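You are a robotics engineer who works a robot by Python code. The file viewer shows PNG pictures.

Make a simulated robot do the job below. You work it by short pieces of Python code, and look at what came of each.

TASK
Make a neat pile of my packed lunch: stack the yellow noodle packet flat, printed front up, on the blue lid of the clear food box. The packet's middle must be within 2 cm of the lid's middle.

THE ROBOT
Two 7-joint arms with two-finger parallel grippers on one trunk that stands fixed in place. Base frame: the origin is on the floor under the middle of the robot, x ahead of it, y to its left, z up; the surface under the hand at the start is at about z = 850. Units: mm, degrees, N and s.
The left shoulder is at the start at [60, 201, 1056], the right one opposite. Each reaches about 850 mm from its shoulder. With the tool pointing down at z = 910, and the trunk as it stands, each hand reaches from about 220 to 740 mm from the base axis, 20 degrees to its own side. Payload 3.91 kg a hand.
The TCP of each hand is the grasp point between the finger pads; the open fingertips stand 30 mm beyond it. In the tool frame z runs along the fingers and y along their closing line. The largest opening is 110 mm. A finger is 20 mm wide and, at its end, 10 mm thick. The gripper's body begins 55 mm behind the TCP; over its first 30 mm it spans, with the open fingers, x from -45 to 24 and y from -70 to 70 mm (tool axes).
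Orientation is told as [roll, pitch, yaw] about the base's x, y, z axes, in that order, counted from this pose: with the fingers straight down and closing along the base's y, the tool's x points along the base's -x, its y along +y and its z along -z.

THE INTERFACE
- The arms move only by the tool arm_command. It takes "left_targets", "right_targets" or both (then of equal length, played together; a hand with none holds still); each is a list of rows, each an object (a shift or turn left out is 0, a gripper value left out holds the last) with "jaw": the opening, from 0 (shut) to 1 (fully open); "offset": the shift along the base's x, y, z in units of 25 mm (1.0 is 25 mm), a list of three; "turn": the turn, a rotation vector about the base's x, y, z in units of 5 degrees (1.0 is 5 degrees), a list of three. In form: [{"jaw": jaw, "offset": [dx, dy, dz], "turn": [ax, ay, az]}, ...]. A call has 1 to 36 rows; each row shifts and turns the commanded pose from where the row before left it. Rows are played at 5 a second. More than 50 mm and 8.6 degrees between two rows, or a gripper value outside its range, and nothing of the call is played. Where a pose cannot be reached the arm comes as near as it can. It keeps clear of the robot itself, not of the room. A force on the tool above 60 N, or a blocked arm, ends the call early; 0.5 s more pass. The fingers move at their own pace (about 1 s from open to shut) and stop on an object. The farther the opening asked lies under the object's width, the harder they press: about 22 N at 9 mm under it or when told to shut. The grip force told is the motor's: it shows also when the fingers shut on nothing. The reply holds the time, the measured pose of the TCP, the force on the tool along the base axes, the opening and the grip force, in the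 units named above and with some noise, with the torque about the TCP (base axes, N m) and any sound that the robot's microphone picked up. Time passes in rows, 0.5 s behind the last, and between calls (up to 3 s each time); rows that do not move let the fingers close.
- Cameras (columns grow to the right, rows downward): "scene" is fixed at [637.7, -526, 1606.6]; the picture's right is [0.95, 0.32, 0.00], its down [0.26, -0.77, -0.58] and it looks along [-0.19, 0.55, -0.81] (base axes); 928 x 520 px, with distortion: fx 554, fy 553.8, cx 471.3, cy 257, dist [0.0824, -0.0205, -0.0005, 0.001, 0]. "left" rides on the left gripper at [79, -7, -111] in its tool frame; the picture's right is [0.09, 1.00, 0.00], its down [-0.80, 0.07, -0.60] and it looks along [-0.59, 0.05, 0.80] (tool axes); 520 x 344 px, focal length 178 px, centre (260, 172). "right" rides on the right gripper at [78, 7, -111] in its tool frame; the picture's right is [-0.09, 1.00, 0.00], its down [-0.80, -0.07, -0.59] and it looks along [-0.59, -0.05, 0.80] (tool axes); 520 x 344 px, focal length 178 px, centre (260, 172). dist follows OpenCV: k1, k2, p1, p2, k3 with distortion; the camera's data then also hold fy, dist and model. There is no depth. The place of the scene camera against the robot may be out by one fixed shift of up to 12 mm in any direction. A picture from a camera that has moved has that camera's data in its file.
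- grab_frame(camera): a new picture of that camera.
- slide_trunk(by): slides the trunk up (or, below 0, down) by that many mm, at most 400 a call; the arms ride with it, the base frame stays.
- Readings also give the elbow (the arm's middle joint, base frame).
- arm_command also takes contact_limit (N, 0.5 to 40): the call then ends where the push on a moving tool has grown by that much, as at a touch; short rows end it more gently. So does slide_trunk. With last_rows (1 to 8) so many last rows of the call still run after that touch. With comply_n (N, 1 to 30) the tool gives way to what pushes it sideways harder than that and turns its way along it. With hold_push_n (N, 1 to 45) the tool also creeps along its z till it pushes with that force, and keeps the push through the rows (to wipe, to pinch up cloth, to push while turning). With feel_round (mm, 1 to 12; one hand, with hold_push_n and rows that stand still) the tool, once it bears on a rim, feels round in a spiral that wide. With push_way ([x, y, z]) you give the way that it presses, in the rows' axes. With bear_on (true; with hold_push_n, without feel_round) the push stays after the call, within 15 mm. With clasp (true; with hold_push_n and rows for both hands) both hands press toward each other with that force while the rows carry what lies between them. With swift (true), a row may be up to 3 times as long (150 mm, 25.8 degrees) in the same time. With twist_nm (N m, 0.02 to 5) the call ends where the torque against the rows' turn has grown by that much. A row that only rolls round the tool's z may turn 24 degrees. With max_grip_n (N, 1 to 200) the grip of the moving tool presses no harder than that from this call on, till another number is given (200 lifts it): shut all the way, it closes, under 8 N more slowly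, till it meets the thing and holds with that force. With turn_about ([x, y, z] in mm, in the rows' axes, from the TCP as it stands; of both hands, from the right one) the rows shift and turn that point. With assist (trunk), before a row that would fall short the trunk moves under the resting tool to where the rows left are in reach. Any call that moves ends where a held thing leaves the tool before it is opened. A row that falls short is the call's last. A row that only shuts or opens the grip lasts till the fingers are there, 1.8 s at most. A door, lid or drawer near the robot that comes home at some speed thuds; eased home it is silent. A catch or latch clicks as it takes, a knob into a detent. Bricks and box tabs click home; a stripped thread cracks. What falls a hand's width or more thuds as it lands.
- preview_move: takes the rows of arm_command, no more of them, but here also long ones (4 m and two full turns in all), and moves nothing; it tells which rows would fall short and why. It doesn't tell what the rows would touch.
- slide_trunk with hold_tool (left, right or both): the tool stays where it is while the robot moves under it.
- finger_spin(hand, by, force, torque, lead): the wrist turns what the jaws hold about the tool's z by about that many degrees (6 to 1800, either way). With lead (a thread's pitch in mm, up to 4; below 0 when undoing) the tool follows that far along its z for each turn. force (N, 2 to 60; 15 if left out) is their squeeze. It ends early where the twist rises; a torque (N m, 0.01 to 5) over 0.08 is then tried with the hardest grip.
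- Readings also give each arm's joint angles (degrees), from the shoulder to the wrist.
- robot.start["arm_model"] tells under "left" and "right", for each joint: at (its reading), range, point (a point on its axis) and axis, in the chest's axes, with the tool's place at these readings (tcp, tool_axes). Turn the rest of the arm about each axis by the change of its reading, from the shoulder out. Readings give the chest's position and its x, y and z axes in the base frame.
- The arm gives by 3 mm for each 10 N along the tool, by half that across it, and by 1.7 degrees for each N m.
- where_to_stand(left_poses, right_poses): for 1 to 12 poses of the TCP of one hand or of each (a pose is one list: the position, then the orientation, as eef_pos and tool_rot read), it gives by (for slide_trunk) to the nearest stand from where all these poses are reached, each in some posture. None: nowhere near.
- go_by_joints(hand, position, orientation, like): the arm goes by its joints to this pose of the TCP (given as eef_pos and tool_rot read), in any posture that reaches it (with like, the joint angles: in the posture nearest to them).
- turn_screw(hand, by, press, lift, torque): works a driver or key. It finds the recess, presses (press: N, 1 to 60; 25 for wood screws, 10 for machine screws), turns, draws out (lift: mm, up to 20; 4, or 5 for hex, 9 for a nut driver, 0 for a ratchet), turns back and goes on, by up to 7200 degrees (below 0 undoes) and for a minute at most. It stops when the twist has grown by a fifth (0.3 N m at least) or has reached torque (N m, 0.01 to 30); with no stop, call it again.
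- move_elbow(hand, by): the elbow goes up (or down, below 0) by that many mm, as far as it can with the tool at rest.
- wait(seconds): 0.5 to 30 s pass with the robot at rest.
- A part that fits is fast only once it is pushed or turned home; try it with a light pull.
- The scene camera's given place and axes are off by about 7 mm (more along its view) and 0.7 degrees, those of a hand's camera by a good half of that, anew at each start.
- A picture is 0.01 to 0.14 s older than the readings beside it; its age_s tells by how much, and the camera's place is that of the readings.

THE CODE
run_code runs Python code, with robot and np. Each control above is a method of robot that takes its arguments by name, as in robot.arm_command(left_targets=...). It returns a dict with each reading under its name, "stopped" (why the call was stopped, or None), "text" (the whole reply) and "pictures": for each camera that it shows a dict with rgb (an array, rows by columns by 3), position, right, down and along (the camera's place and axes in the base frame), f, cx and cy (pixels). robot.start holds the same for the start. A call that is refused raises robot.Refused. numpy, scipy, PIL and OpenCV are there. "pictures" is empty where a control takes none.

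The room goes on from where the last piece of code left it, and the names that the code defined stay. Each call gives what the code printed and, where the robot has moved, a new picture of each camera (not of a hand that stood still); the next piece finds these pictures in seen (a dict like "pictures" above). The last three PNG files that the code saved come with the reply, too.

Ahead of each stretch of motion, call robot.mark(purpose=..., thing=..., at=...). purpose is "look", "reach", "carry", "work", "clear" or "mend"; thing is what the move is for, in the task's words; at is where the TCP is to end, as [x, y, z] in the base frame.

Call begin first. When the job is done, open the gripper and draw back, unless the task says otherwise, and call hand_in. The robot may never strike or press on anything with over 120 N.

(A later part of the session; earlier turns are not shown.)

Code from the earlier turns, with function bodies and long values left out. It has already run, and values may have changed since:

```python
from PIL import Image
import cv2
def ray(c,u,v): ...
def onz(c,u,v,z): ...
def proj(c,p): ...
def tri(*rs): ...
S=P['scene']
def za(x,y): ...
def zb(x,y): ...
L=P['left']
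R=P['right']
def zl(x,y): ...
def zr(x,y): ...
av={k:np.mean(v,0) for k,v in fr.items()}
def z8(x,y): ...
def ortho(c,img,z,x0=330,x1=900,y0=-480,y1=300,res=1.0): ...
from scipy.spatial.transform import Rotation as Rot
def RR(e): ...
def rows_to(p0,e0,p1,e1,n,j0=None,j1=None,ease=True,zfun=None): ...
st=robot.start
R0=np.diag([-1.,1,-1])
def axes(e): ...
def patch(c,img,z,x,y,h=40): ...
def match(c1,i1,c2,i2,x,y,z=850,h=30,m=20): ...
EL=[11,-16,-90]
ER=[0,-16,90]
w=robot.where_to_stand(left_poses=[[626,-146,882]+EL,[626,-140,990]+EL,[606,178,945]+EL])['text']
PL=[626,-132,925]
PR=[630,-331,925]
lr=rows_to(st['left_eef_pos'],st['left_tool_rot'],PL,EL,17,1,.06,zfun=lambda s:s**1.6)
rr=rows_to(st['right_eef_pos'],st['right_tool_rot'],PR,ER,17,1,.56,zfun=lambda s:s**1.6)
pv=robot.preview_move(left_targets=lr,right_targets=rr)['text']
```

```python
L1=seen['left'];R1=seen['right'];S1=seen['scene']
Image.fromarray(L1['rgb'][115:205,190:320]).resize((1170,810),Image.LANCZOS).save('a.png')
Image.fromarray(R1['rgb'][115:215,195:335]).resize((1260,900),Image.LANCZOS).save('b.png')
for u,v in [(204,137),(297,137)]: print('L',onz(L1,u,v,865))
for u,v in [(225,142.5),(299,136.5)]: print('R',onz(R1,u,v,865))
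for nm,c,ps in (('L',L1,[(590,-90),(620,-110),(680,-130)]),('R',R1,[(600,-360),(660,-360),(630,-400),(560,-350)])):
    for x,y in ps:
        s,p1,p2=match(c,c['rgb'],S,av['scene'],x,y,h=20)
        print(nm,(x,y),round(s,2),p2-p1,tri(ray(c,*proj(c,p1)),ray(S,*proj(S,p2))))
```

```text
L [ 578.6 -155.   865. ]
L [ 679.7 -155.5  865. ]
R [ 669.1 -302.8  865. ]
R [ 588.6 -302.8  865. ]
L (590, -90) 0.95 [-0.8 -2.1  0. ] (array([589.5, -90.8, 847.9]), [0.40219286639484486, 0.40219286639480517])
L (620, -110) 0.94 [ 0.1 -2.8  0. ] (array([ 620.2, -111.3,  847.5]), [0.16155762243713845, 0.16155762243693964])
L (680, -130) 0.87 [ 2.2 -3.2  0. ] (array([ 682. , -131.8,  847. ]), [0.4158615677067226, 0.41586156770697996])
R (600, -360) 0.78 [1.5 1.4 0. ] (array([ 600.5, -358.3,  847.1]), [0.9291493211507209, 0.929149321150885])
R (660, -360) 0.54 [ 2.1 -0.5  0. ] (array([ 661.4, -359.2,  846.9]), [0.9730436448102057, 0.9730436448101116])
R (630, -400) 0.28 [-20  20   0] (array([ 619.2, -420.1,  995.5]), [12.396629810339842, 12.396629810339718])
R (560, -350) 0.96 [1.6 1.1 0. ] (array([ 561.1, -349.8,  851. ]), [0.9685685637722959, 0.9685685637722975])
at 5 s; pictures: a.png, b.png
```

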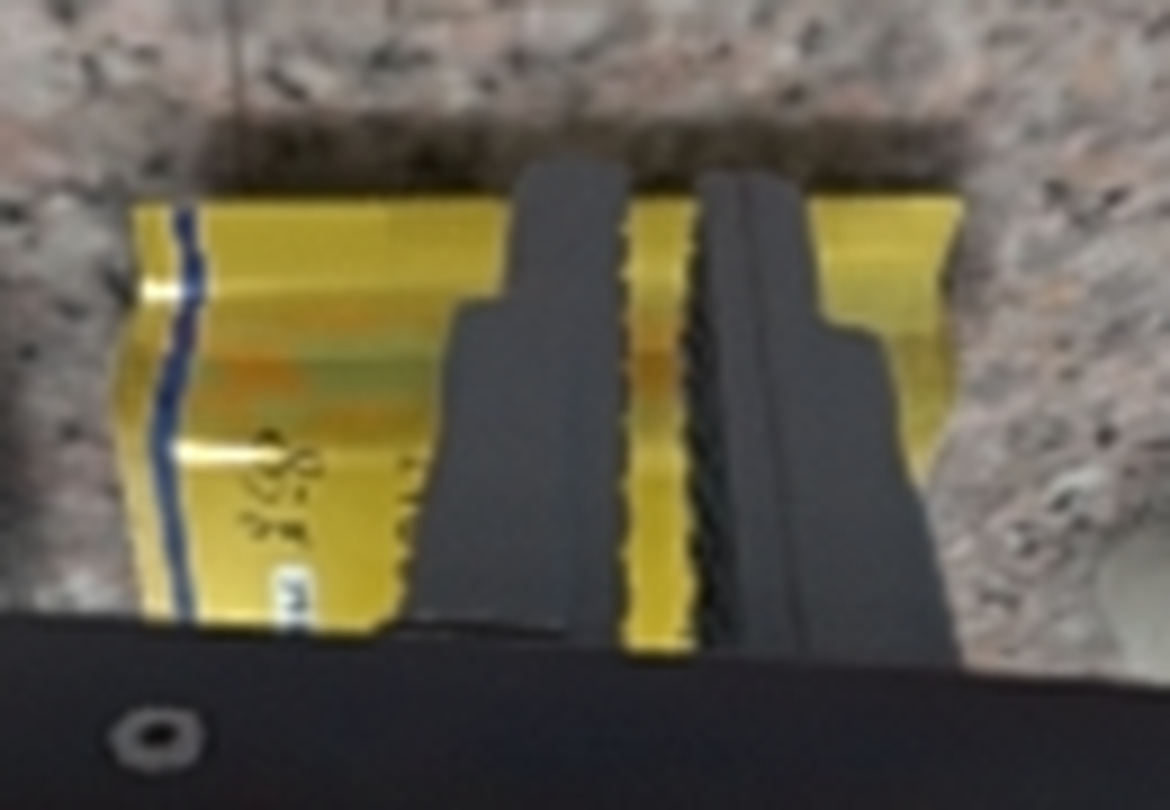

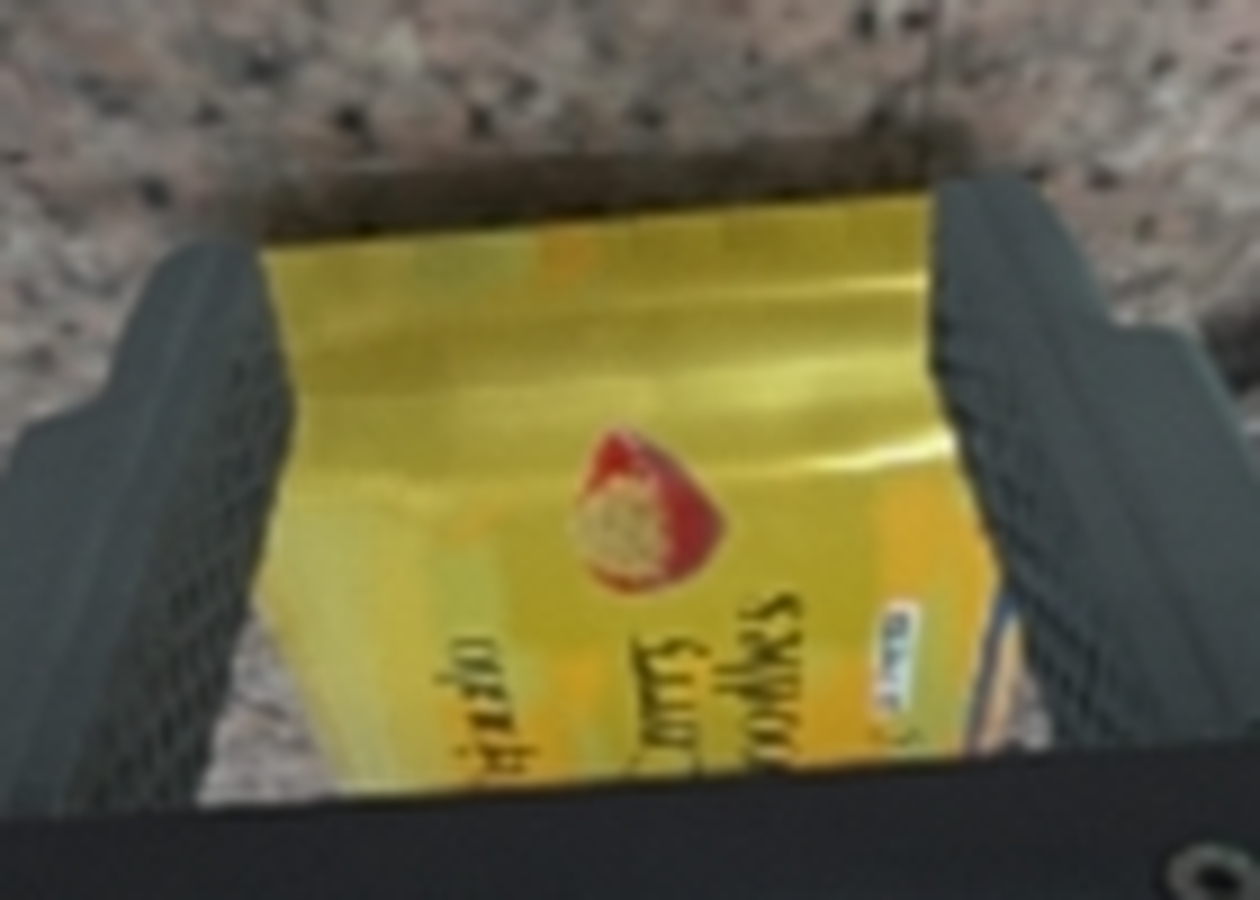

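```python
def lin(d,n,**k): return [dict(offset=(np.array(d,float)/25/n).tolist(),**k) for _ in range(n)]
lr=lin([.5,-2,-38.4],8)+lin([0,0,-8],4)+lin([0,0,1.5],1)
rr=lin([0,4,-40.2],8)+lin([0,0,-8],4)+lin([0,0,1.5],1)
robot.mark(purpose='reach',thing='yellow noodle packet',at=[630,-326,882])
r=robot.arm_command(left_targets=lr,right_targets=rr,contact_limit=2.5,last_rows=1);print(r['text'])
```

```text
time_s: 9.0
left_eef_pos: [626.6, -133.7, 883.5]
left_tool_rot: [10.7, -15.9, -90.1]
left_ft_force: [-0.1, 0.2, 0.1]
left_torque: [0.03, 0.0, -0.01]
left_opening: 5.8
left_finger_force: 0.1
left_joint angles: [-20.6, 75.2, 17.1, 47.7, -31.2, 53.3, -48.6]
left_elbow: [366.9, 121.7, 1176.0]
right_eef_pos: [628.3, -325.3, 882.5]
right_tool_rot: [0.1, -16.3, 89.8]
right_ft_force: [0.4, -0.1, 0.6]
right_torque: [0.03, 0.02, -0.01]
right_opening: 61.0
right_finger_force: 0.0
right_joint angles: [24.5, 60.2, 22.5, 48.0, -24.0, 74.0, -96.2]
right_elbow: [327.4, -373.9, 1173.4]
left joints allow a turn about the tool's z of: [130.0, -250.0]
right joints allow a turn about the tool's z of: [290.0, -80.0]
a touch in row 12; it went on from row 13
trunk travel left (down, up): [-500.0, 90.0]
chest position: [2.8, -0.9, 1056.3]
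chest axes: [[1.0, -0.0001, -0.003], [0.0001, 1.0, 0.0012], [0.003, -0.0012, 1.0]]
at 9 s; pictures: scene, right, left
```

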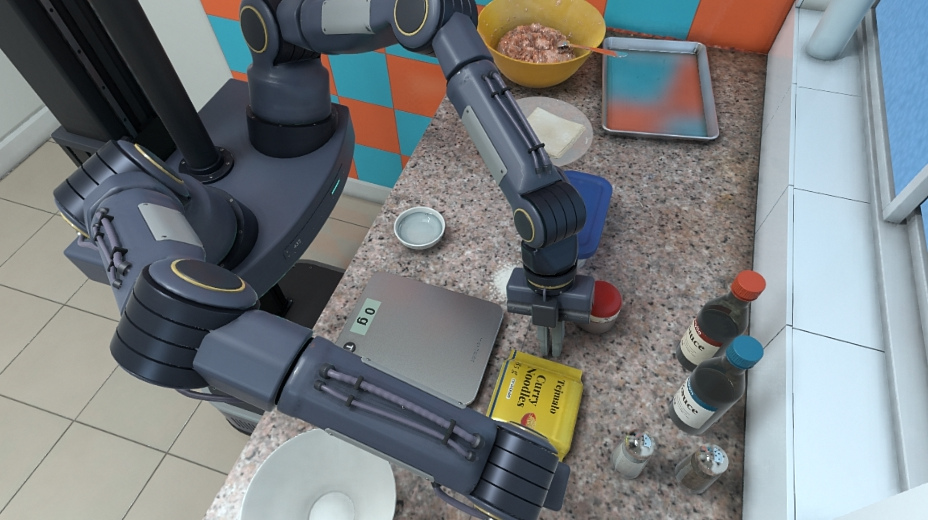

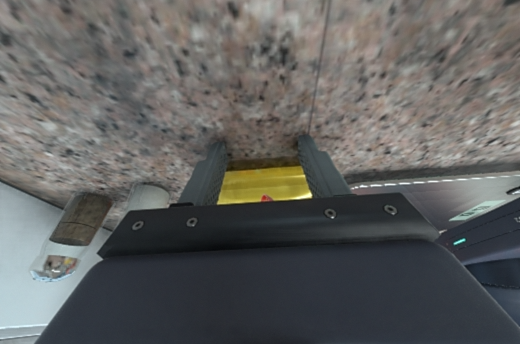

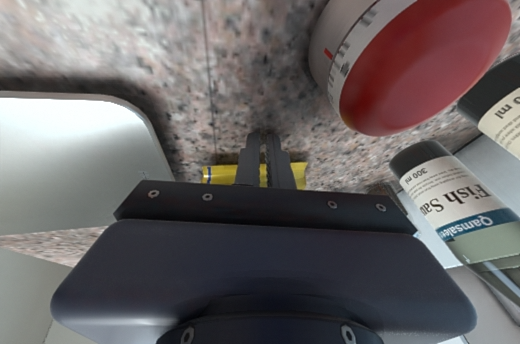

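```python
L2=seen['left'];R2=seen['right']
Image.fromarray(L2['rgb'][115:205,190:320]).resize((1170,810),Image.LANCZOS).save('a.png')
Image.fromarray(R2['rgb'][115:215,195:335]).resize((1260,900),Image.LANCZOS).save('b.png')
def edge(c,u,v0,v1):
    im=c['rgb'][v0:v1,u-1:u+2].astype(float).mean(1);g=im[:,1]+im[:,0]-2*im[:,2]
    th=(g[:3].mean()+g.max())/2;i=np.argmax(g>th);return v0+i-1+(th-g[i-1])/(g[i]-g[i-1])
for nm,a,b,u,ra,rb in (('L',L1,L2,225,(128,146),(155,172)),('R',R1,R2,262,(130,146),(158,175))):
    va,vb=edge(a,u,*ra),edge(b,u,*rb)
    print(nm,va,vb,[(z,round(onz(a,u,va,z)[1],1),round(onz(b,u,vb,z)[1],1)) for z in (858,862,866,870)])
```

```text
L 136.78763440860214 164.79041916167665 [(858, np.float64(-161.0), np.float64(-159.7)), (862, np.float64(-157.5), np.float64(-154.8)), (866, np.float64(-153.9), np.float64(-150.0)), (870, np.float64(-150.3), np.float64(-145.2))]
R 139.00833333333333 168.23333333333332 [(858, np.float64(-297.1), np.float64(-295.0)), (862, np.float64(-300.8), np.float64(-300.1)), (866, np.float64(-304.4), np.float64(-305.1)), (870, np.float64(-308.1), np.float64(-310.1))]
at 9 s; pictures: a.png, b.png
```

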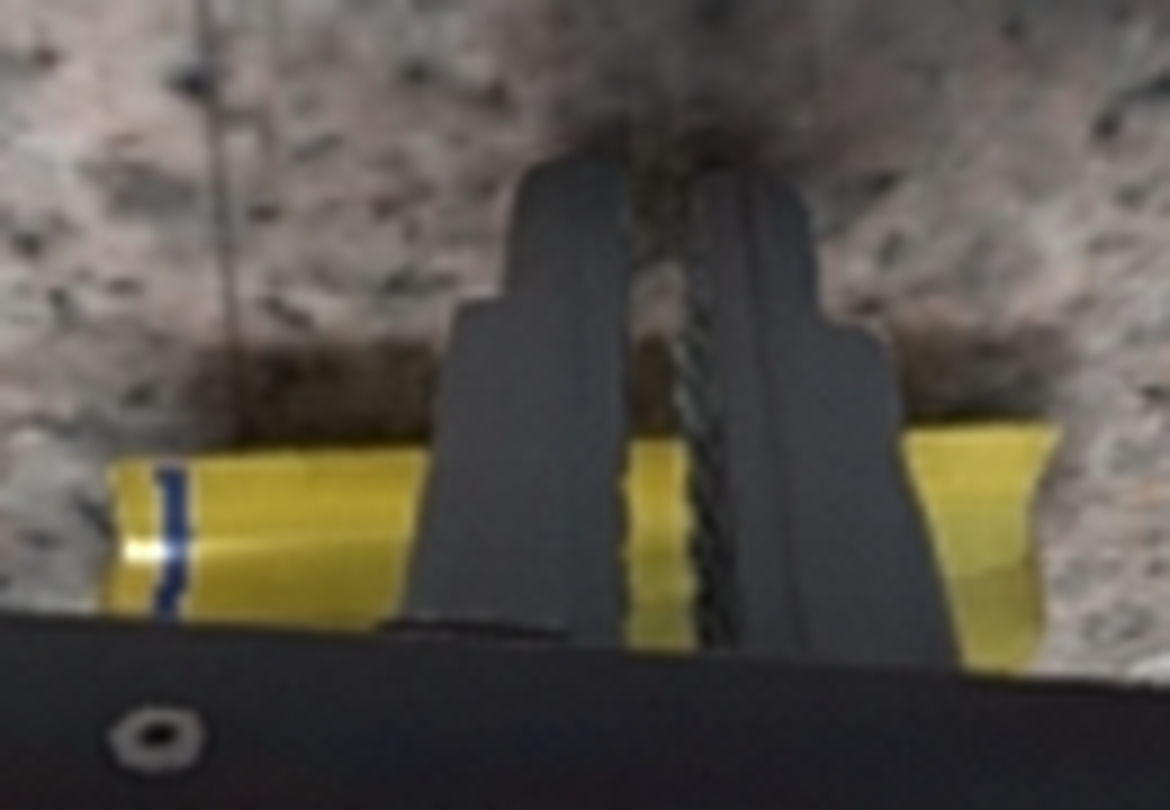

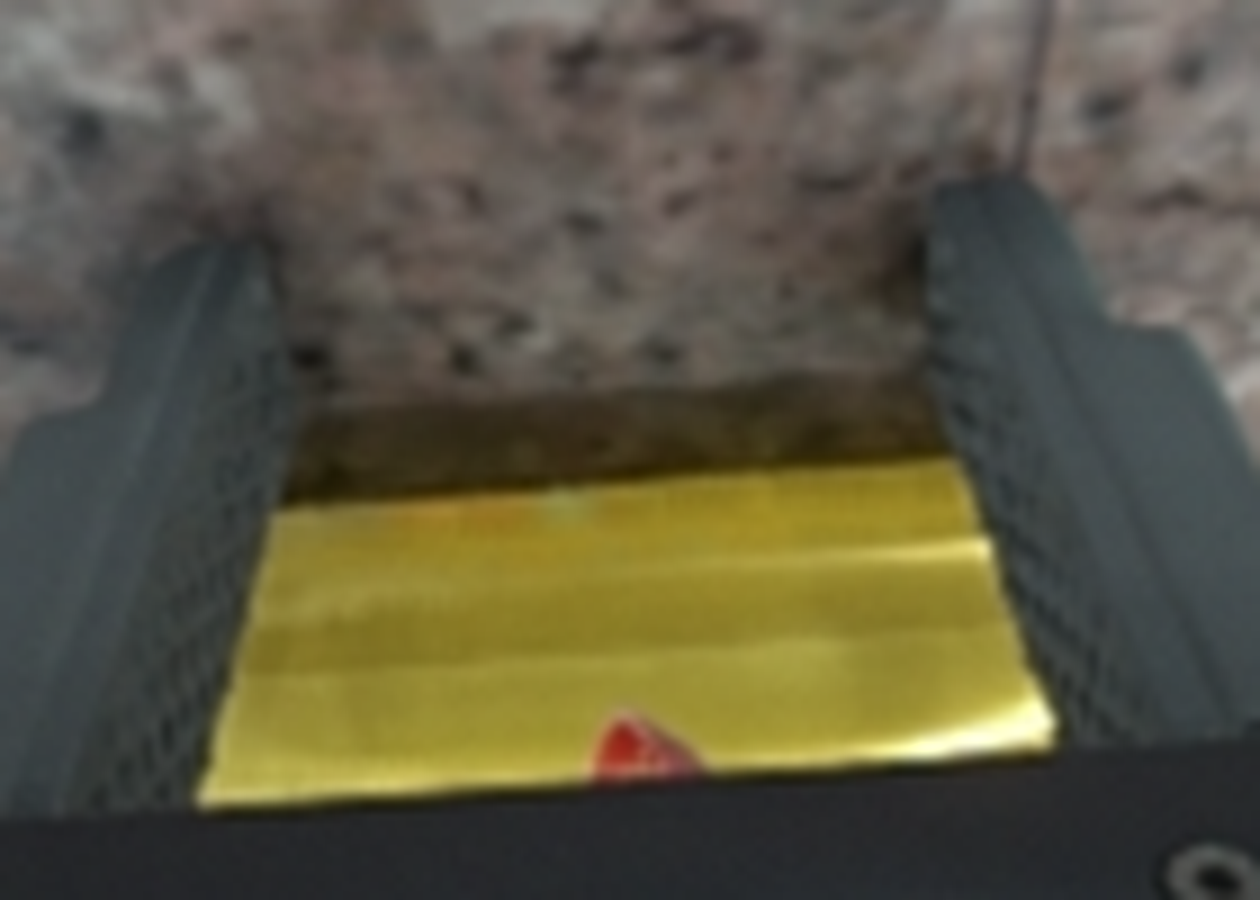

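```python
rows=lin([0,0,0],6)+lin([0,0,12],4)
robot.mark(purpose='carry',thing='yellow noodle packet',at=[628,-318,894])
try:
    r=robot.arm_command(left_targets=rows,right_targets=rows,clasp=True,hold_push_n=5,turn_about=[0,96,0]);print(r['text'])
except robot.Refused as e: print('refused',e)
```

```text
time_s: 11.4
left_eef_pos: [626.2, -144.3, 895.1]
left_tool_rot: [10.7, -15.5, -90.0]
left_ft_force: [-0.5, 4.1, -0.4]
left_torque: [0.1, 0.01, 0.02]
left_opening: 5.8
left_finger_force: 0.0
left_joint angles: [-22.3, 75.9, 17.1, 44.6, -30.9, 55.8, -48.3]
left_elbow: [365.3, 111.6, 1177.1]
right_eef_pos: [628.4, -314.1, 894.9]
right_tool_rot: [0.0, -15.8, 89.9]
right_ft_force: [0.6, -5.4, -0.3]
right_torque: [-0.07, -0.03, -0.1]
right_opening: 61.2
right_finger_force: 0.1
right_joint angles: [23.1, 58.9, 22.3, 49.2, -24.1, 74.4, -94.6]
right_elbow: [326.5, -369.9, 1182.0]
left joints allow a turn about the tool's z of: [130.0, -240.0]
right joints allow a turn about the tool's z of: [290.0, -80.0]
trunk travel left (down, up): [-500.0, 90.0]
chest position: [2.7, -0.9, 1056.3]
chest axes: [[1.0, 0.0, -0.003], [0.0, 1.0, 0.0012], [0.003, -0.0012, 1.0]]
at 11 s; pictures: scene, right, left
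```

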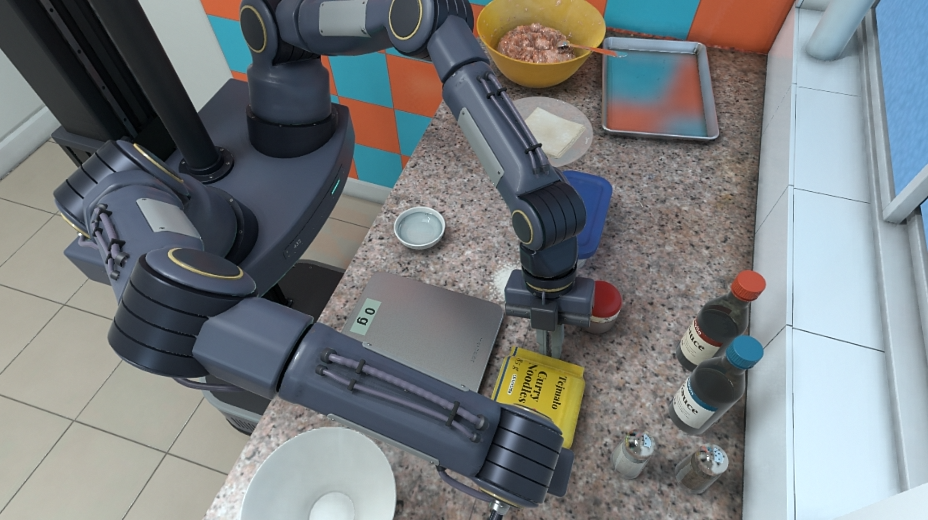

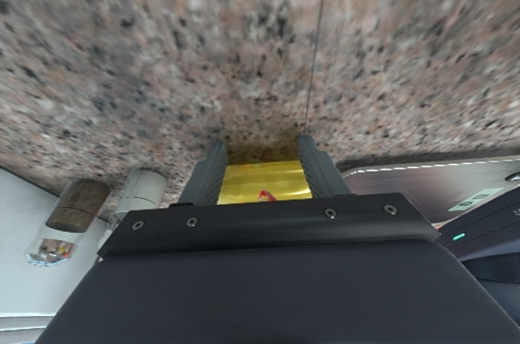

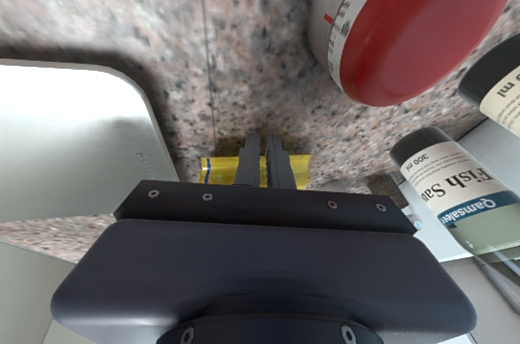

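```python
L3=seen['left'];R3=seen['right'];S3=seen['scene']
Image.fromarray(S3['rgb'][320:460,470:610]).resize((1120,1120),Image.LANCZOS).save('a.png')
Image.fromarray(np.vstack([L3['rgb'][115:205,190:330],R3['rgb'][115:205,195:335]])).resize((980,1260),Image.LANCZOS).save('b.png')
def track(im0,im1,uv,h=7,m=14):
    u,v=int(round(uv[0])),int(round(uv[1]))
    a=im0[v-h:v+h+1,u-h:u+h+1].astype(np.float32);b=im1[v-h-m:v+h+m+1,u-h-m:u+h+m+1].astype(np.float32)
    r=cv2.matchTemplate(b,a,cv2.TM_CCOEFF_NORMED);_,s,_,(j,i)=cv2.minMaxLoc(r)
    sub=lambda a,b,c:.5*(a-c)/(a-2*b+c)
    return s,np.array([j-m+sub(*r[i,j-1:j+2]),i-m+sub(*r[i-1:i+2,j])])
for nm,uv in dict(label=za(305,352),curry=za(470,350),tej=za(585,400),g85=za(340,220)).items():
    s,d=track(av['scene'],S3['rgb'],uv);p=onz(S,*uv,880)
    print(nm,round(s,2),d,'expected if +12:',proj(S,p+[0,0,12])-proj(S,p))
print(onz(L3,200,157,876),onz(L3,312,155,876))
print(robot.preview_move(left_targets=[{'offset':[0,0,2.6]},{'offset':[-.8,12.8,0]},{'offset':[0,0,-.8]}],right_targets=[{'offset':[0,0,2.6]},{'offset':[-.8,12.8,0]},{'offset':[0,0,-.8]}])['text'])
```

```text
label 0.79 [ 1.2 -3.8] expected if +12: [ 0.5 -3.5]
curry 0.89 [ 1.5 -4. ] expected if +12: [ 0.8 -3.5]
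tej 0.94 [ 1.7 -4. ] expected if +12: [ 1.1 -3.4]
g85 0.85 [ 1.2 -3.9] expected if +12: [ 0.6 -3.7]
[ 578.6 -152.8  876. ] [ 677.7 -153.6  876. ]
every row is in reach
at 11 s; pictures: scene, a.png, b.png
```

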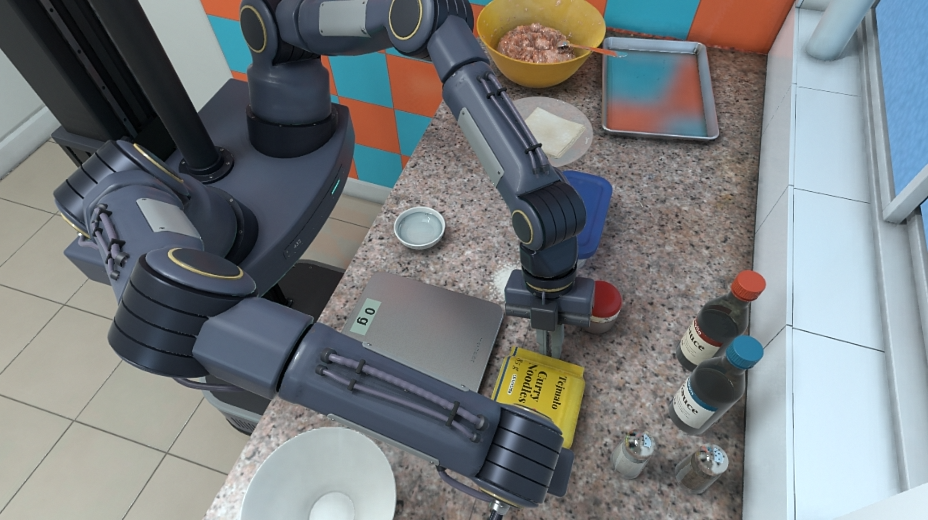

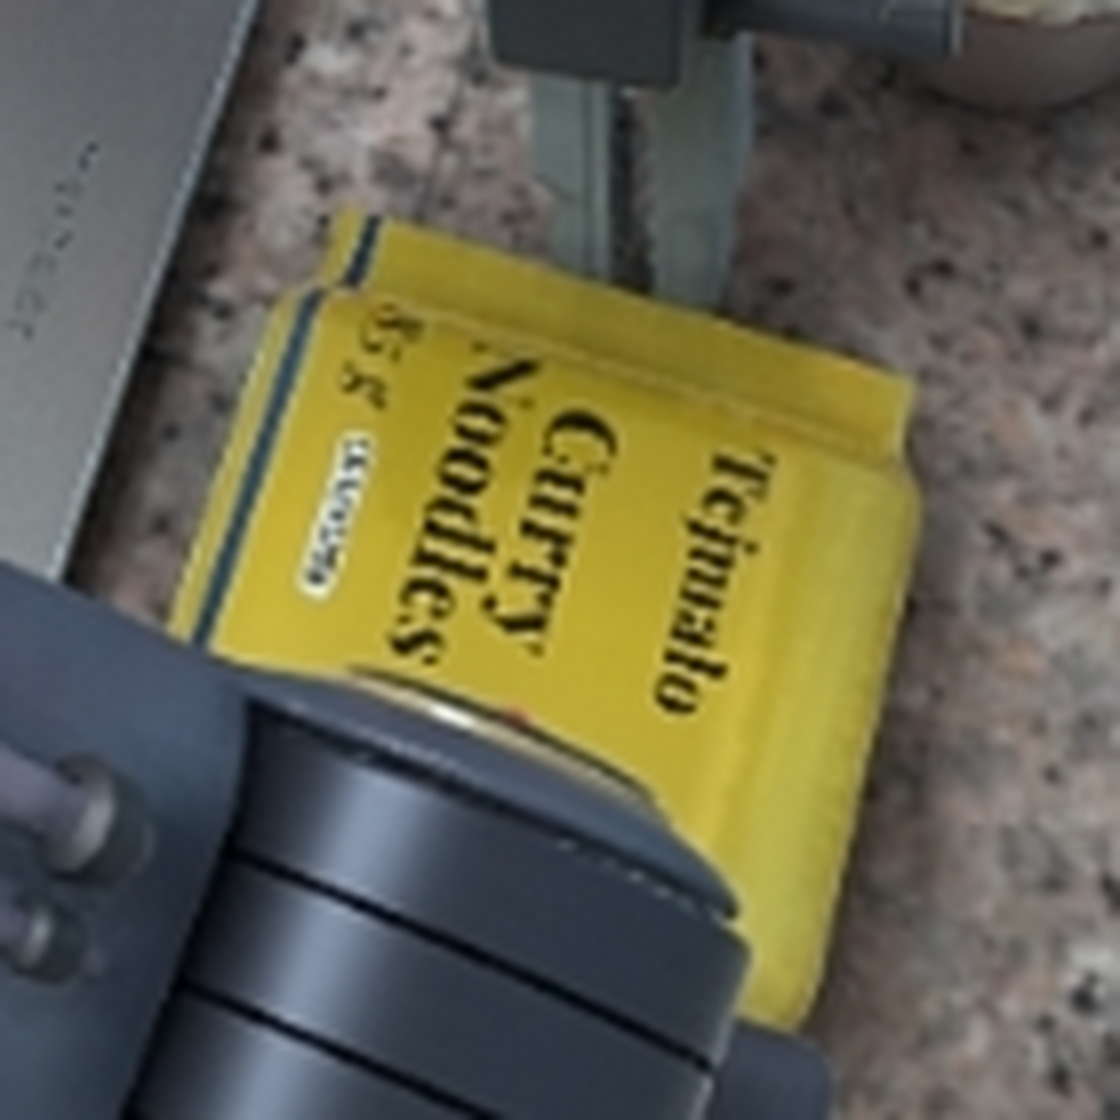

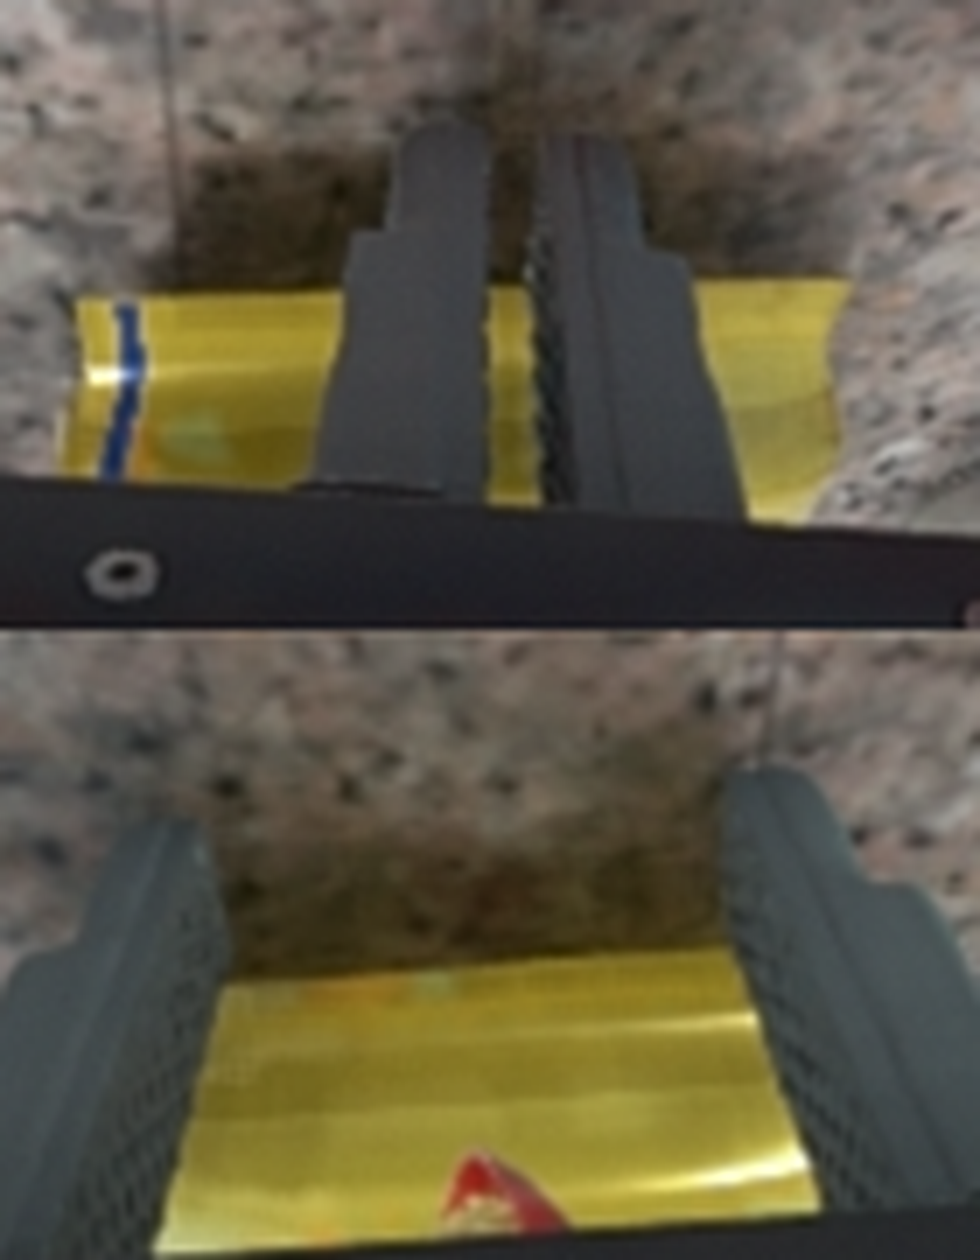

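```python
n=30;u=np.linspace(0,1,n+1)
sm=lambda x:(lambda t:3*t**2-2*t**3)(np.clip(x,0,1))
h=sm((u-.12)/.85)
z=80*sm(u/.33)-17*sm((u-.78)/.22)
path=np.c_[-20.5*h,319.5*h,z]
print(path[::2])
rows=[{'offset':(d/25).tolist()} for d in np.diff(path,axis=0)]
pv=robot.preview_move(left_targets=rows,right_targets=rows)['text'];print(pv)
if 'every row' in pv:
    robot.mark(purpose='carry',thing='yellow noodle packet',at=[608,5,958])
    r=robot.arm_command(left_targets=rows,right_targets=rows,clasp=True,hold_push_n=6,turn_about=[-1,85,0]);print(r['text'])
```

```text
[[ -0.    0.    0. ]
 [ -0.    0.    8.5]
 [ -0.    0.2  28.6]
 [ -0.5   8.   52.5]
 [ -1.6  25.3  72.3]
 [ -3.2  50.3  80. ]
 [ -5.2  81.2  80. ]
 [ -7.4 116.1  80. ]
 [ -9.8 153.2  80. ]
 [-12.2 190.6  80. ]
 [-14.5 226.5  80. ]
 [-16.6 259.   80. ]
 [-18.4 286.3  79.6]
 [-19.7 306.5  74.2]
 [-20.4 317.8  66.7]
 [-20.5 319.5  63. ]]
every row is in reach
time_s: 17.8
left_eef_pos: [606.7, 134.4, 959.9]
left_tool_rot: [10.7, -16.0, -90.0]
left_ft_force: [0.2, 0.1, 0.0]
left_torque: [0.0, -0.02, -0.01]
left_opening: 5.8
left_finger_force: 0.0
left_joint angles: [7.0, 45.8, 20.7, 75.4, -25.3, 52.7, -70.0]
left_elbow: [302.1, 310.4, 1268.1]
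right_eef_pos: [607.8, 50.6, 958.6]
right_tool_rot: [0.0, -16.1, 90.2]
right_ft_force: [0.4, 0.2, -0.2]
right_torque: [-0.02, 0.01, 0.0]
right_opening: 61.2
right_finger_force: 0.0
right_joint angles: [-13.3, 64.2, 20.7, 50.9, -23.8, 69.7, -58.3]
right_elbow: [356.1, -183.2, 1218.5]
left joints allow a turn about the tool's z of: [120.0, -290.0]
right joints allow a turn about the tool's z of: [250.0, -120.0]
trunk travel left (down, up): [-500.0, 90.0]
chest position: [2.6, -0.1, 1055.7]
chest axes: [[1.0, 0.0, -0.0028], [0.0, 1.0, -0.0005], [0.0028, 0.0005, 1.0]]
at 18 s; pictures: scene, right, left
```

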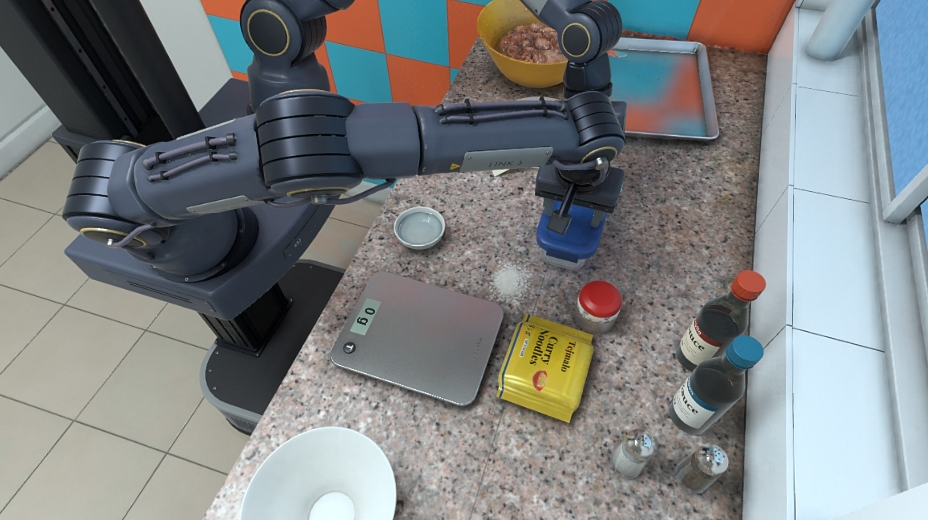

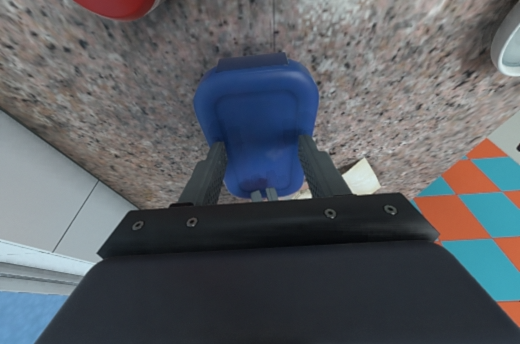

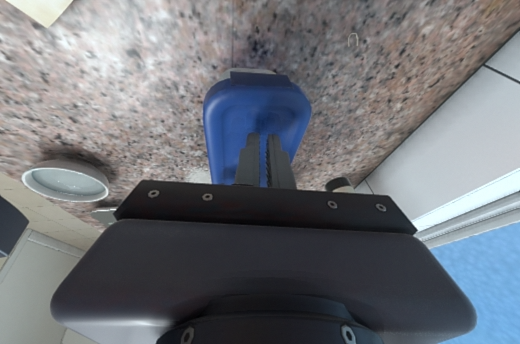

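```python
fr2=[robot.grab_frame(camera='scene')['pictures']['scene']['rgb'].astype(float) for i in range(6)]
sc2=np.mean(fr2,0)
Image.fromarray(sc2[270:430,480:640].astype(np.uint8)).resize((1120,1120),Image.LANCZOS).save('a.png')
def grid(img,z,x0,x1,y0,y1,res):
    im=ortho(S,img,z,x0,x1,y0,y1,res).copy()
    for x in range(int(np.ceil(x0/20)*20),x1,20):
        r=int((x1-x)/res);cv2.line(im,(0,r),(15,r),(255,0,0),1);cv2.putText(im,str(x),(16,r+4),0,.45,(255,0,0),1)
    for y in range(int(np.ceil(y0/20)*20),y1,20):
        c=int((y1-y)/res);cv2.line(im,(c,0),(c,15),(255,0,0),1);cv2.putText(im,str(y),(c-15,28),0,.45,(255,0,0),1)
    return im
Image.fromarray(grid(sc2,863,520,760,-290,30,.25)).save('b.png')
for nm,uv in dict(timer=(600,298),scale=(365,315),scalecorner=(495,310),salt=(640,443),box=(563,255),bowl=(420,228)).items():
    print(nm,track(av['scene'],sc2,uv,h=14,m=8))
```

```text
timer (0.9338636994361877, array([-0. ,  0.2], dtype=float32))
scale (0.9782090187072754, array([-0., -0.], dtype=float32))
Traceback (most recent call last):
  File "code14", line 14, in <module>
    print(nm,track(av['scene'],sc2,uv,h=14,m=8))
             ~~~~~^^^^^^^^^^^^^^^^^^^^^^^^^^^^^
  File "code12", line 10, in track
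    return s,np.array([j-m+sub(*r[i,j-1:j+2]),i-m+sub(*r[i-1:i+2,j])])
                                                  ~~~^^^^^^^^^^^^^^^
TypeError: track.<locals>.<lambda>() missing 3 required positional arguments: 'a', 'b', and 'c'
at 18 s; pictures: a.png, b.png
```

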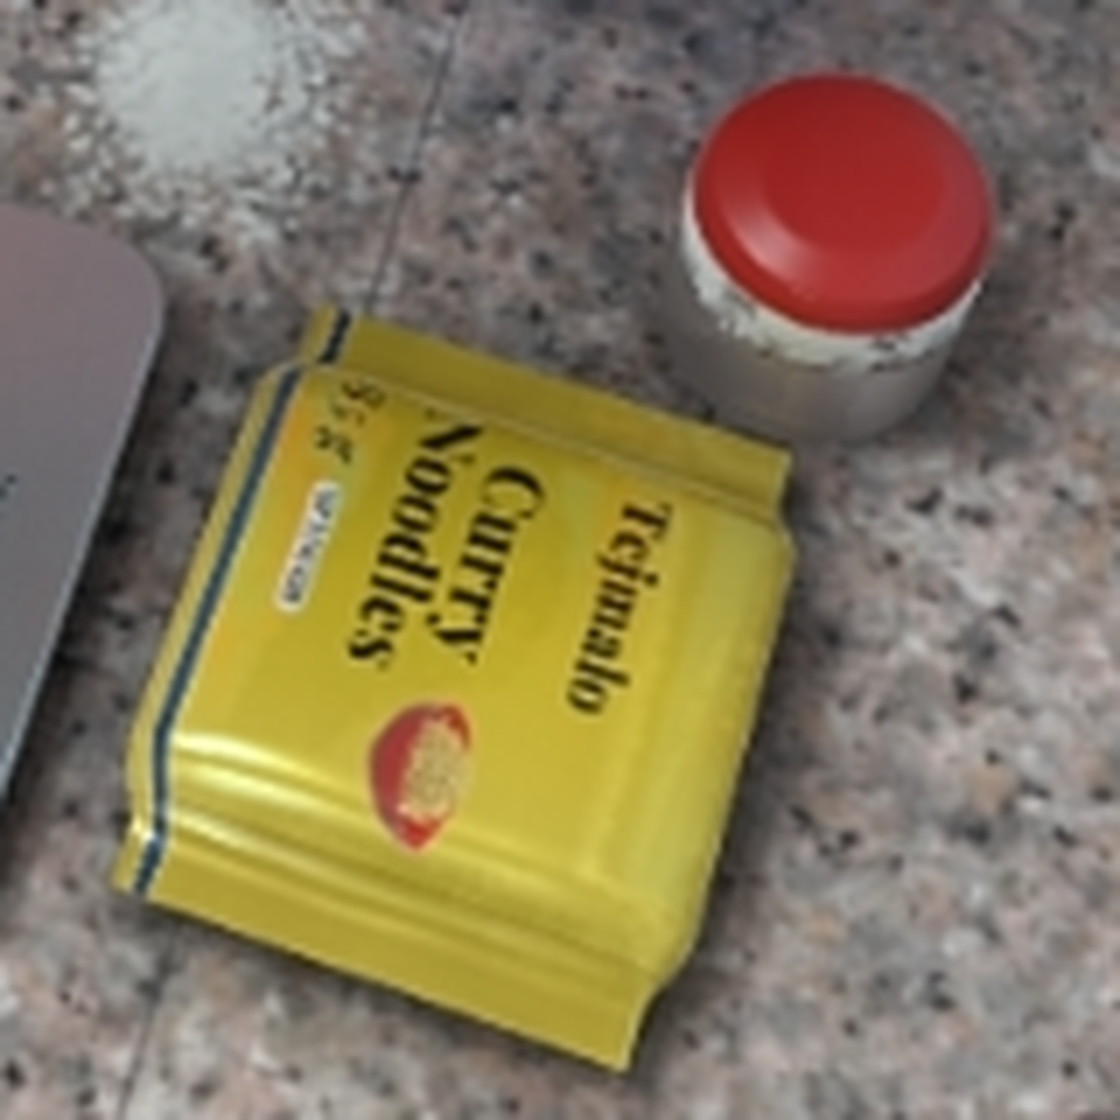

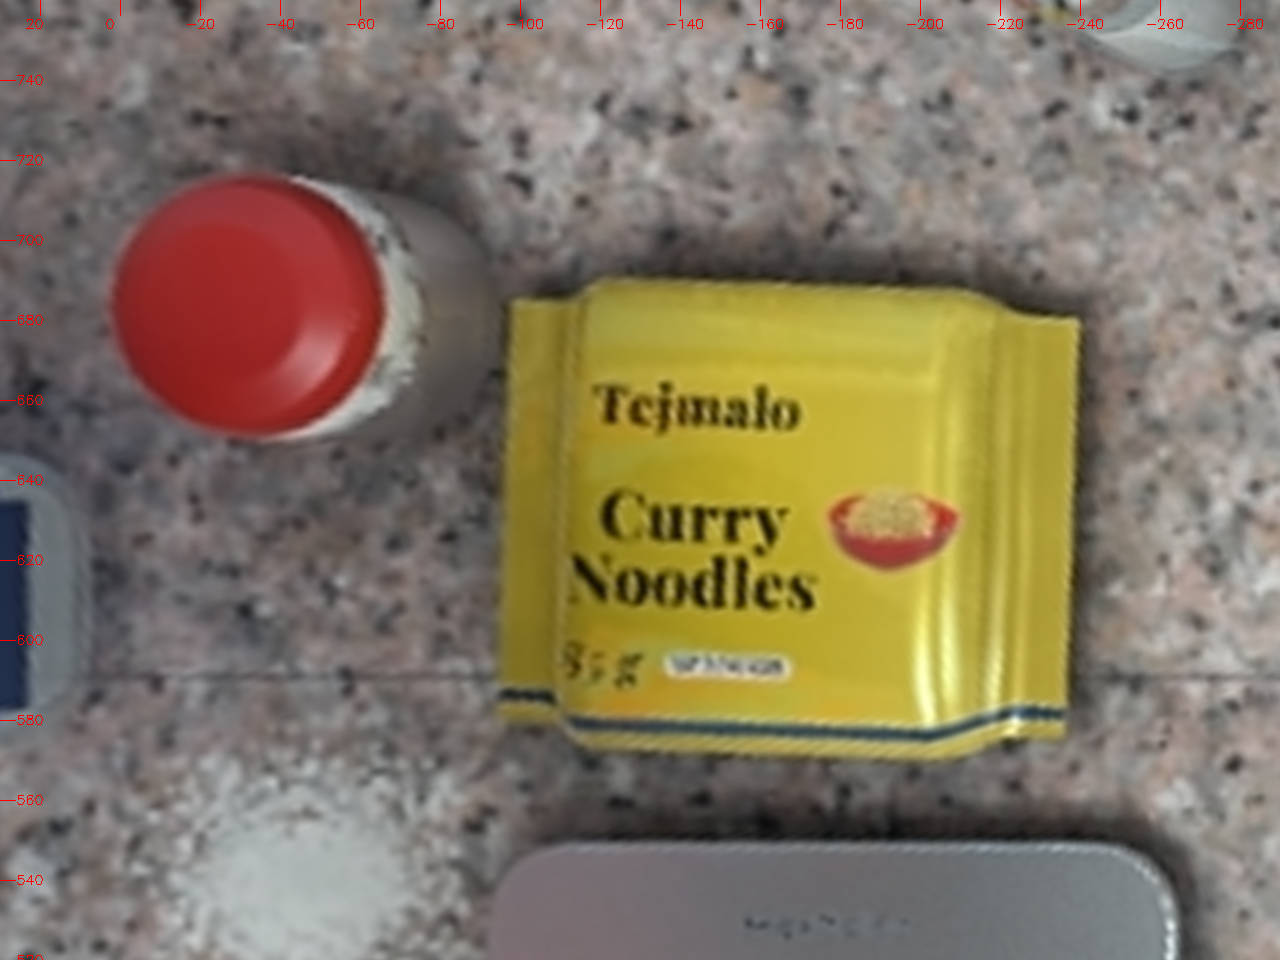

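```python
def z7(x,y): return (480+(x+.5)/7-.5,270+(y+.5)/7-.5)
cs=[onz(S,*z7(*p),863) for p in [(320,303),(793,452),(627,1072),(112,885)]];print(cs)
p0=np.array(r['right_eef_pos']);e0=r['right_tool_rot']
p1=np.array([628,-236,917.]);E1=[0,0,88]
n=14;u=np.linspace(0,1,n+1);h=sm(u)*.75+.25*u
path=p0+np.outer(h,p1-p0);path[:,2]=p0[2]+14*sm(u/.3)+(p1[2]-p0[2]-14)*sm((u-.55)/.45)
rv=(RR(E1)*RR(e0).inv()).as_rotvec(degrees=True);hr=sm((u-.15)/.8)
rows=[{'offset':((path[i+1]-path[i])/25).tolist(),'turn':(rv*(hr[i+1]-hr[i])/5).tolist(),'jaw':float(.56+.44*hr[i+1])} for i in range(n)]
print(path)
pv=robot.preview_move(right_targets=rows)['text'];print(pv)
print(robot.where_to_stand(right_poses=[[628,-236,882]+E1,[608,21,945,0,0,90],[608,21,975,0,0,90]])['text'])
if 'every row' in pv:
    robot.mark(purpose='mend',thing='yellow noodle packet',at=p1.tolist())
    r=robot.arm_command(right_targets=rows);print(r['text'])
```

```text
[array([580.6, -94.5, 863. ]), array([685.5, -97.4, 863. ]), array([ 680.8, -239.6,  863. ]), array([ 576.1, -236. ,  863. ])]
[[ 607.8   50.6  958.6]
 [ 608.4   42.3  960.6]
 [ 609.4   28.5  965.1]
 [ 610.7    9.9  969.8]
 [ 612.2  -12.5  972.5]
 [ 614.   -37.7  972.6]
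 [ 615.9  -64.7  972.6]
 [ 617.9  -92.7  972.6]
 [ 619.9 -120.7  972.2]
 [ 621.8 -147.7  966.5]
 [ 623.6 -172.9  955.8]
 [ 625.1 -195.3  942.8]
 [ 626.4 -213.9  930.3]
 [ 627.4 -227.7  920.8]
 [ 628.  -236.   917. ]]
every row is in reach
by: 0.0
time_s: 21.7
left_eef_pos: [606.7, 133.9, 959.9]
left_tool_rot: [10.7, -15.9, -90.0]
left_ft_force: [-0.1, -0.8, 0.0]
left_torque: [0.01, 0.02, 0.05]
left_opening: 5.8
left_finger_force: 0.2
left_joint angles: [7.0, 45.8, 20.7, 75.4, -25.3, 52.7, -70.0]
left_elbow: [302.1, 310.4, 1268.1]
right_eef_pos: [628.2, -239.5, 915.5]
right_tool_rot: [-0.1, 0.1, 87.8]
right_ft_force: [-0.5, 0.5, 1.0]
right_torque: [0.04, -0.03, 0.0]
right_opening: 108.3
right_finger_force: 0.1
right_joint angles: [6.6, 55.3, 11.6, 57.5, -31.7, 70.6, -76.2]
right_elbow: [333.9, -296.9, 1224.0]
right joints allow a turn about the tool's z of: [280.0, -100.0]
trunk travel left (down, up): [-500.0, 90.0]
chest position: [2.4, 0.5, 1056.3]
chest axes: [[1.0, 0.0, -0.0028], [0.0, 1.0, 0.0001], [0.0028, -0.0001, 1.0]]
at 22 s; pictures: scene, right
```

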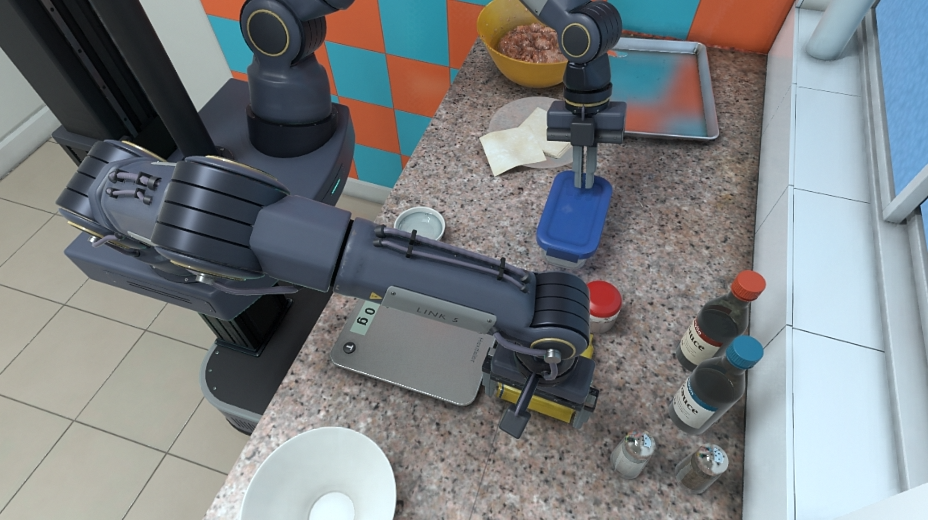

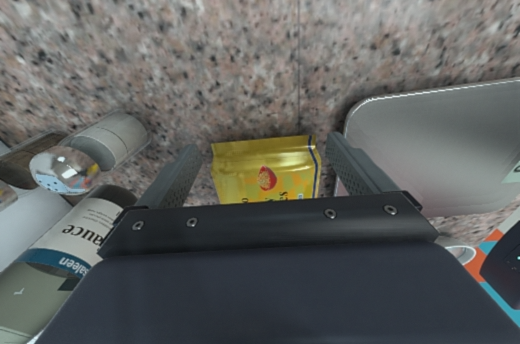

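```python
gs=[robot.grab_frame(camera='right') for i in range(6)]
g=gs[-1];print(g['text'])
R4=g['pictures']['right'];im4=np.mean([x['pictures']['right']['rgb'].astype(float) for x in gs],0)
tcp=np.mean([x['right_eef_pos'] for x in gs],0) if 'right_eef_pos' in g else np.array(r['right_eef_pos'])
er=g.get('right_tool_rot',r['right_tool_rot']);op=g.get('right_opening',108.3);A=axes(er);print(tcp,er,op)
big=np.array(Image.fromarray(im4[115:215,170:360].astype(np.uint8)).resize((1520,800),Image.LANCZOS))
def dot(p,col):
    u,v=proj(R4,p);cv2.circle(big,(int((u-170+.5)*8),int((v-115+.5)*8)),4,col,-1);return (round(u,1),round(v,1))
for sy in(-1,1):
    for sx in(-10,10):print(sy,sx,dot(tcp+A@np.array([sx,sy*op/2,30]),(255,0,0)))
for c in cs[2:]:print(dot(c,(0,0,255)))
Image.fromarray(big).save('a.png')
```

```text
taken
[ 628.2 -239.5  915.5] [-0.1, 0.1, 87.8] 108.3
-1 -10 (np.float64(204.2), np.float64(163.5))
-1 10 (np.float64(198.0), np.float64(144.8))
1 -10 (np.float64(319.8), np.float64(154.7))
1 10 (np.float64(322.4), np.float64(134.6))
(np.float64(209.1), np.float64(144.7))
(np.float64(312.7), np.float64(136.0))
at 22 s; pictures: a.png
```

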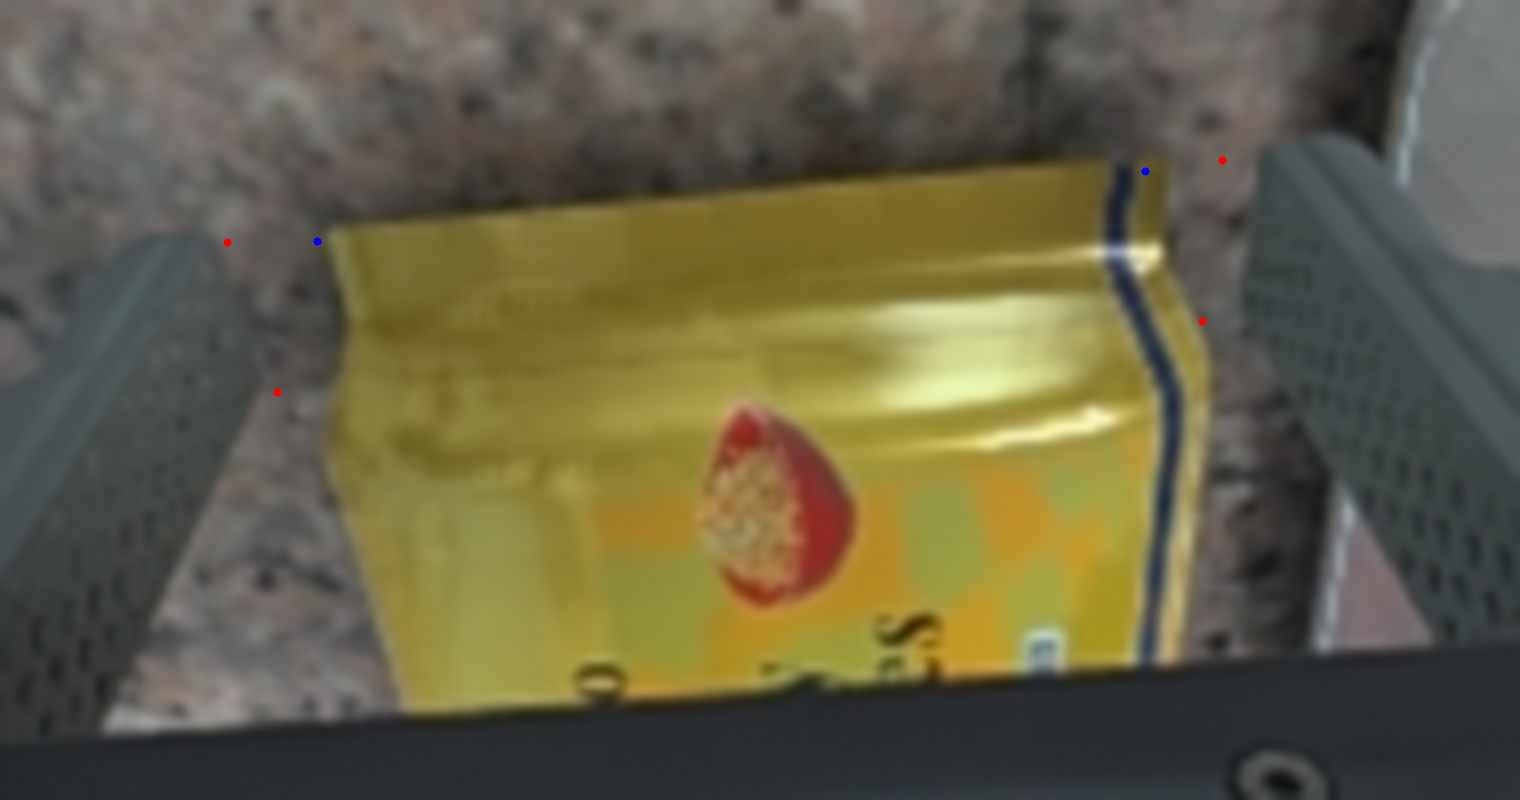

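```python
rows=lin([0,2.5,-2],1,jaw=.95)+lin([0,2.2,-4],2,jaw=1.0)+lin([0,0,-28],8,jaw=1.0)
robot.mark(purpose='mend',thing='yellow noodle packet',at=[628,-235,881.5])
r=robot.arm_command(right_targets=rows,contact_limit=1.6);print(r['text'])
R5=r['pictures']['right']
Image.fromarray(R5['rgb'][115:215,170:360]).resize((1520,800),Image.LANCZOS).save('a.png')
Image.fromarray(r['pictures']['scene']['rgb'][340:460,470:620]).resize((1200,960),Image.LANCZOS).save('b.png')
```

```text
time_s: 24.4
left_eef_pos: [606.7, 133.9, 959.9]
left_tool_rot: [10.7, -15.9, -90.0]
left_ft_force: [-0.2, 0.2, -0.1]
left_torque: [0.01, 0.01, 0.0]
left_opening: 5.8
left_finger_force: 0.1
left_joint angles: [7.0, 45.8, 20.7, 75.4, -25.3, 52.7, -70.0]
left_elbow: [302.1, 310.4, 1268.1]
right_eef_pos: [628.7, -235.5, 882.0]
right_tool_rot: [0.1, 0.1, 87.7]
right_ft_force: [0.3, 0.1, -0.5]
right_torque: [-0.03, 0.0, 0.02]
right_opening: 109.7
right_finger_force: 0.1
right_joint angles: [7.1, 58.3, 10.9, 58.2, -32.2, 67.0, -75.4]
right_elbow: [345.4, -296.7, 1209.5]
right joints allow a turn about the tool's z of: [280.0, -100.0]
trunk travel left (down, up): [-500.0, 90.0]
chest position: [2.4, 0.5, 1056.3]
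chest axes: [[1.0, 0.0, -0.0028], [0.0, 1.0, 0.0001], [0.0028, -0.0001, 1.0]]
Traceback (most recent call last):
  File "code17", line 5, in <module>
    R5=r['pictures']['right']
       ~~~~~~~~~~~~~^^^^^^^^^
KeyError: 'right'
at 24 s; pictures: scene, right
```

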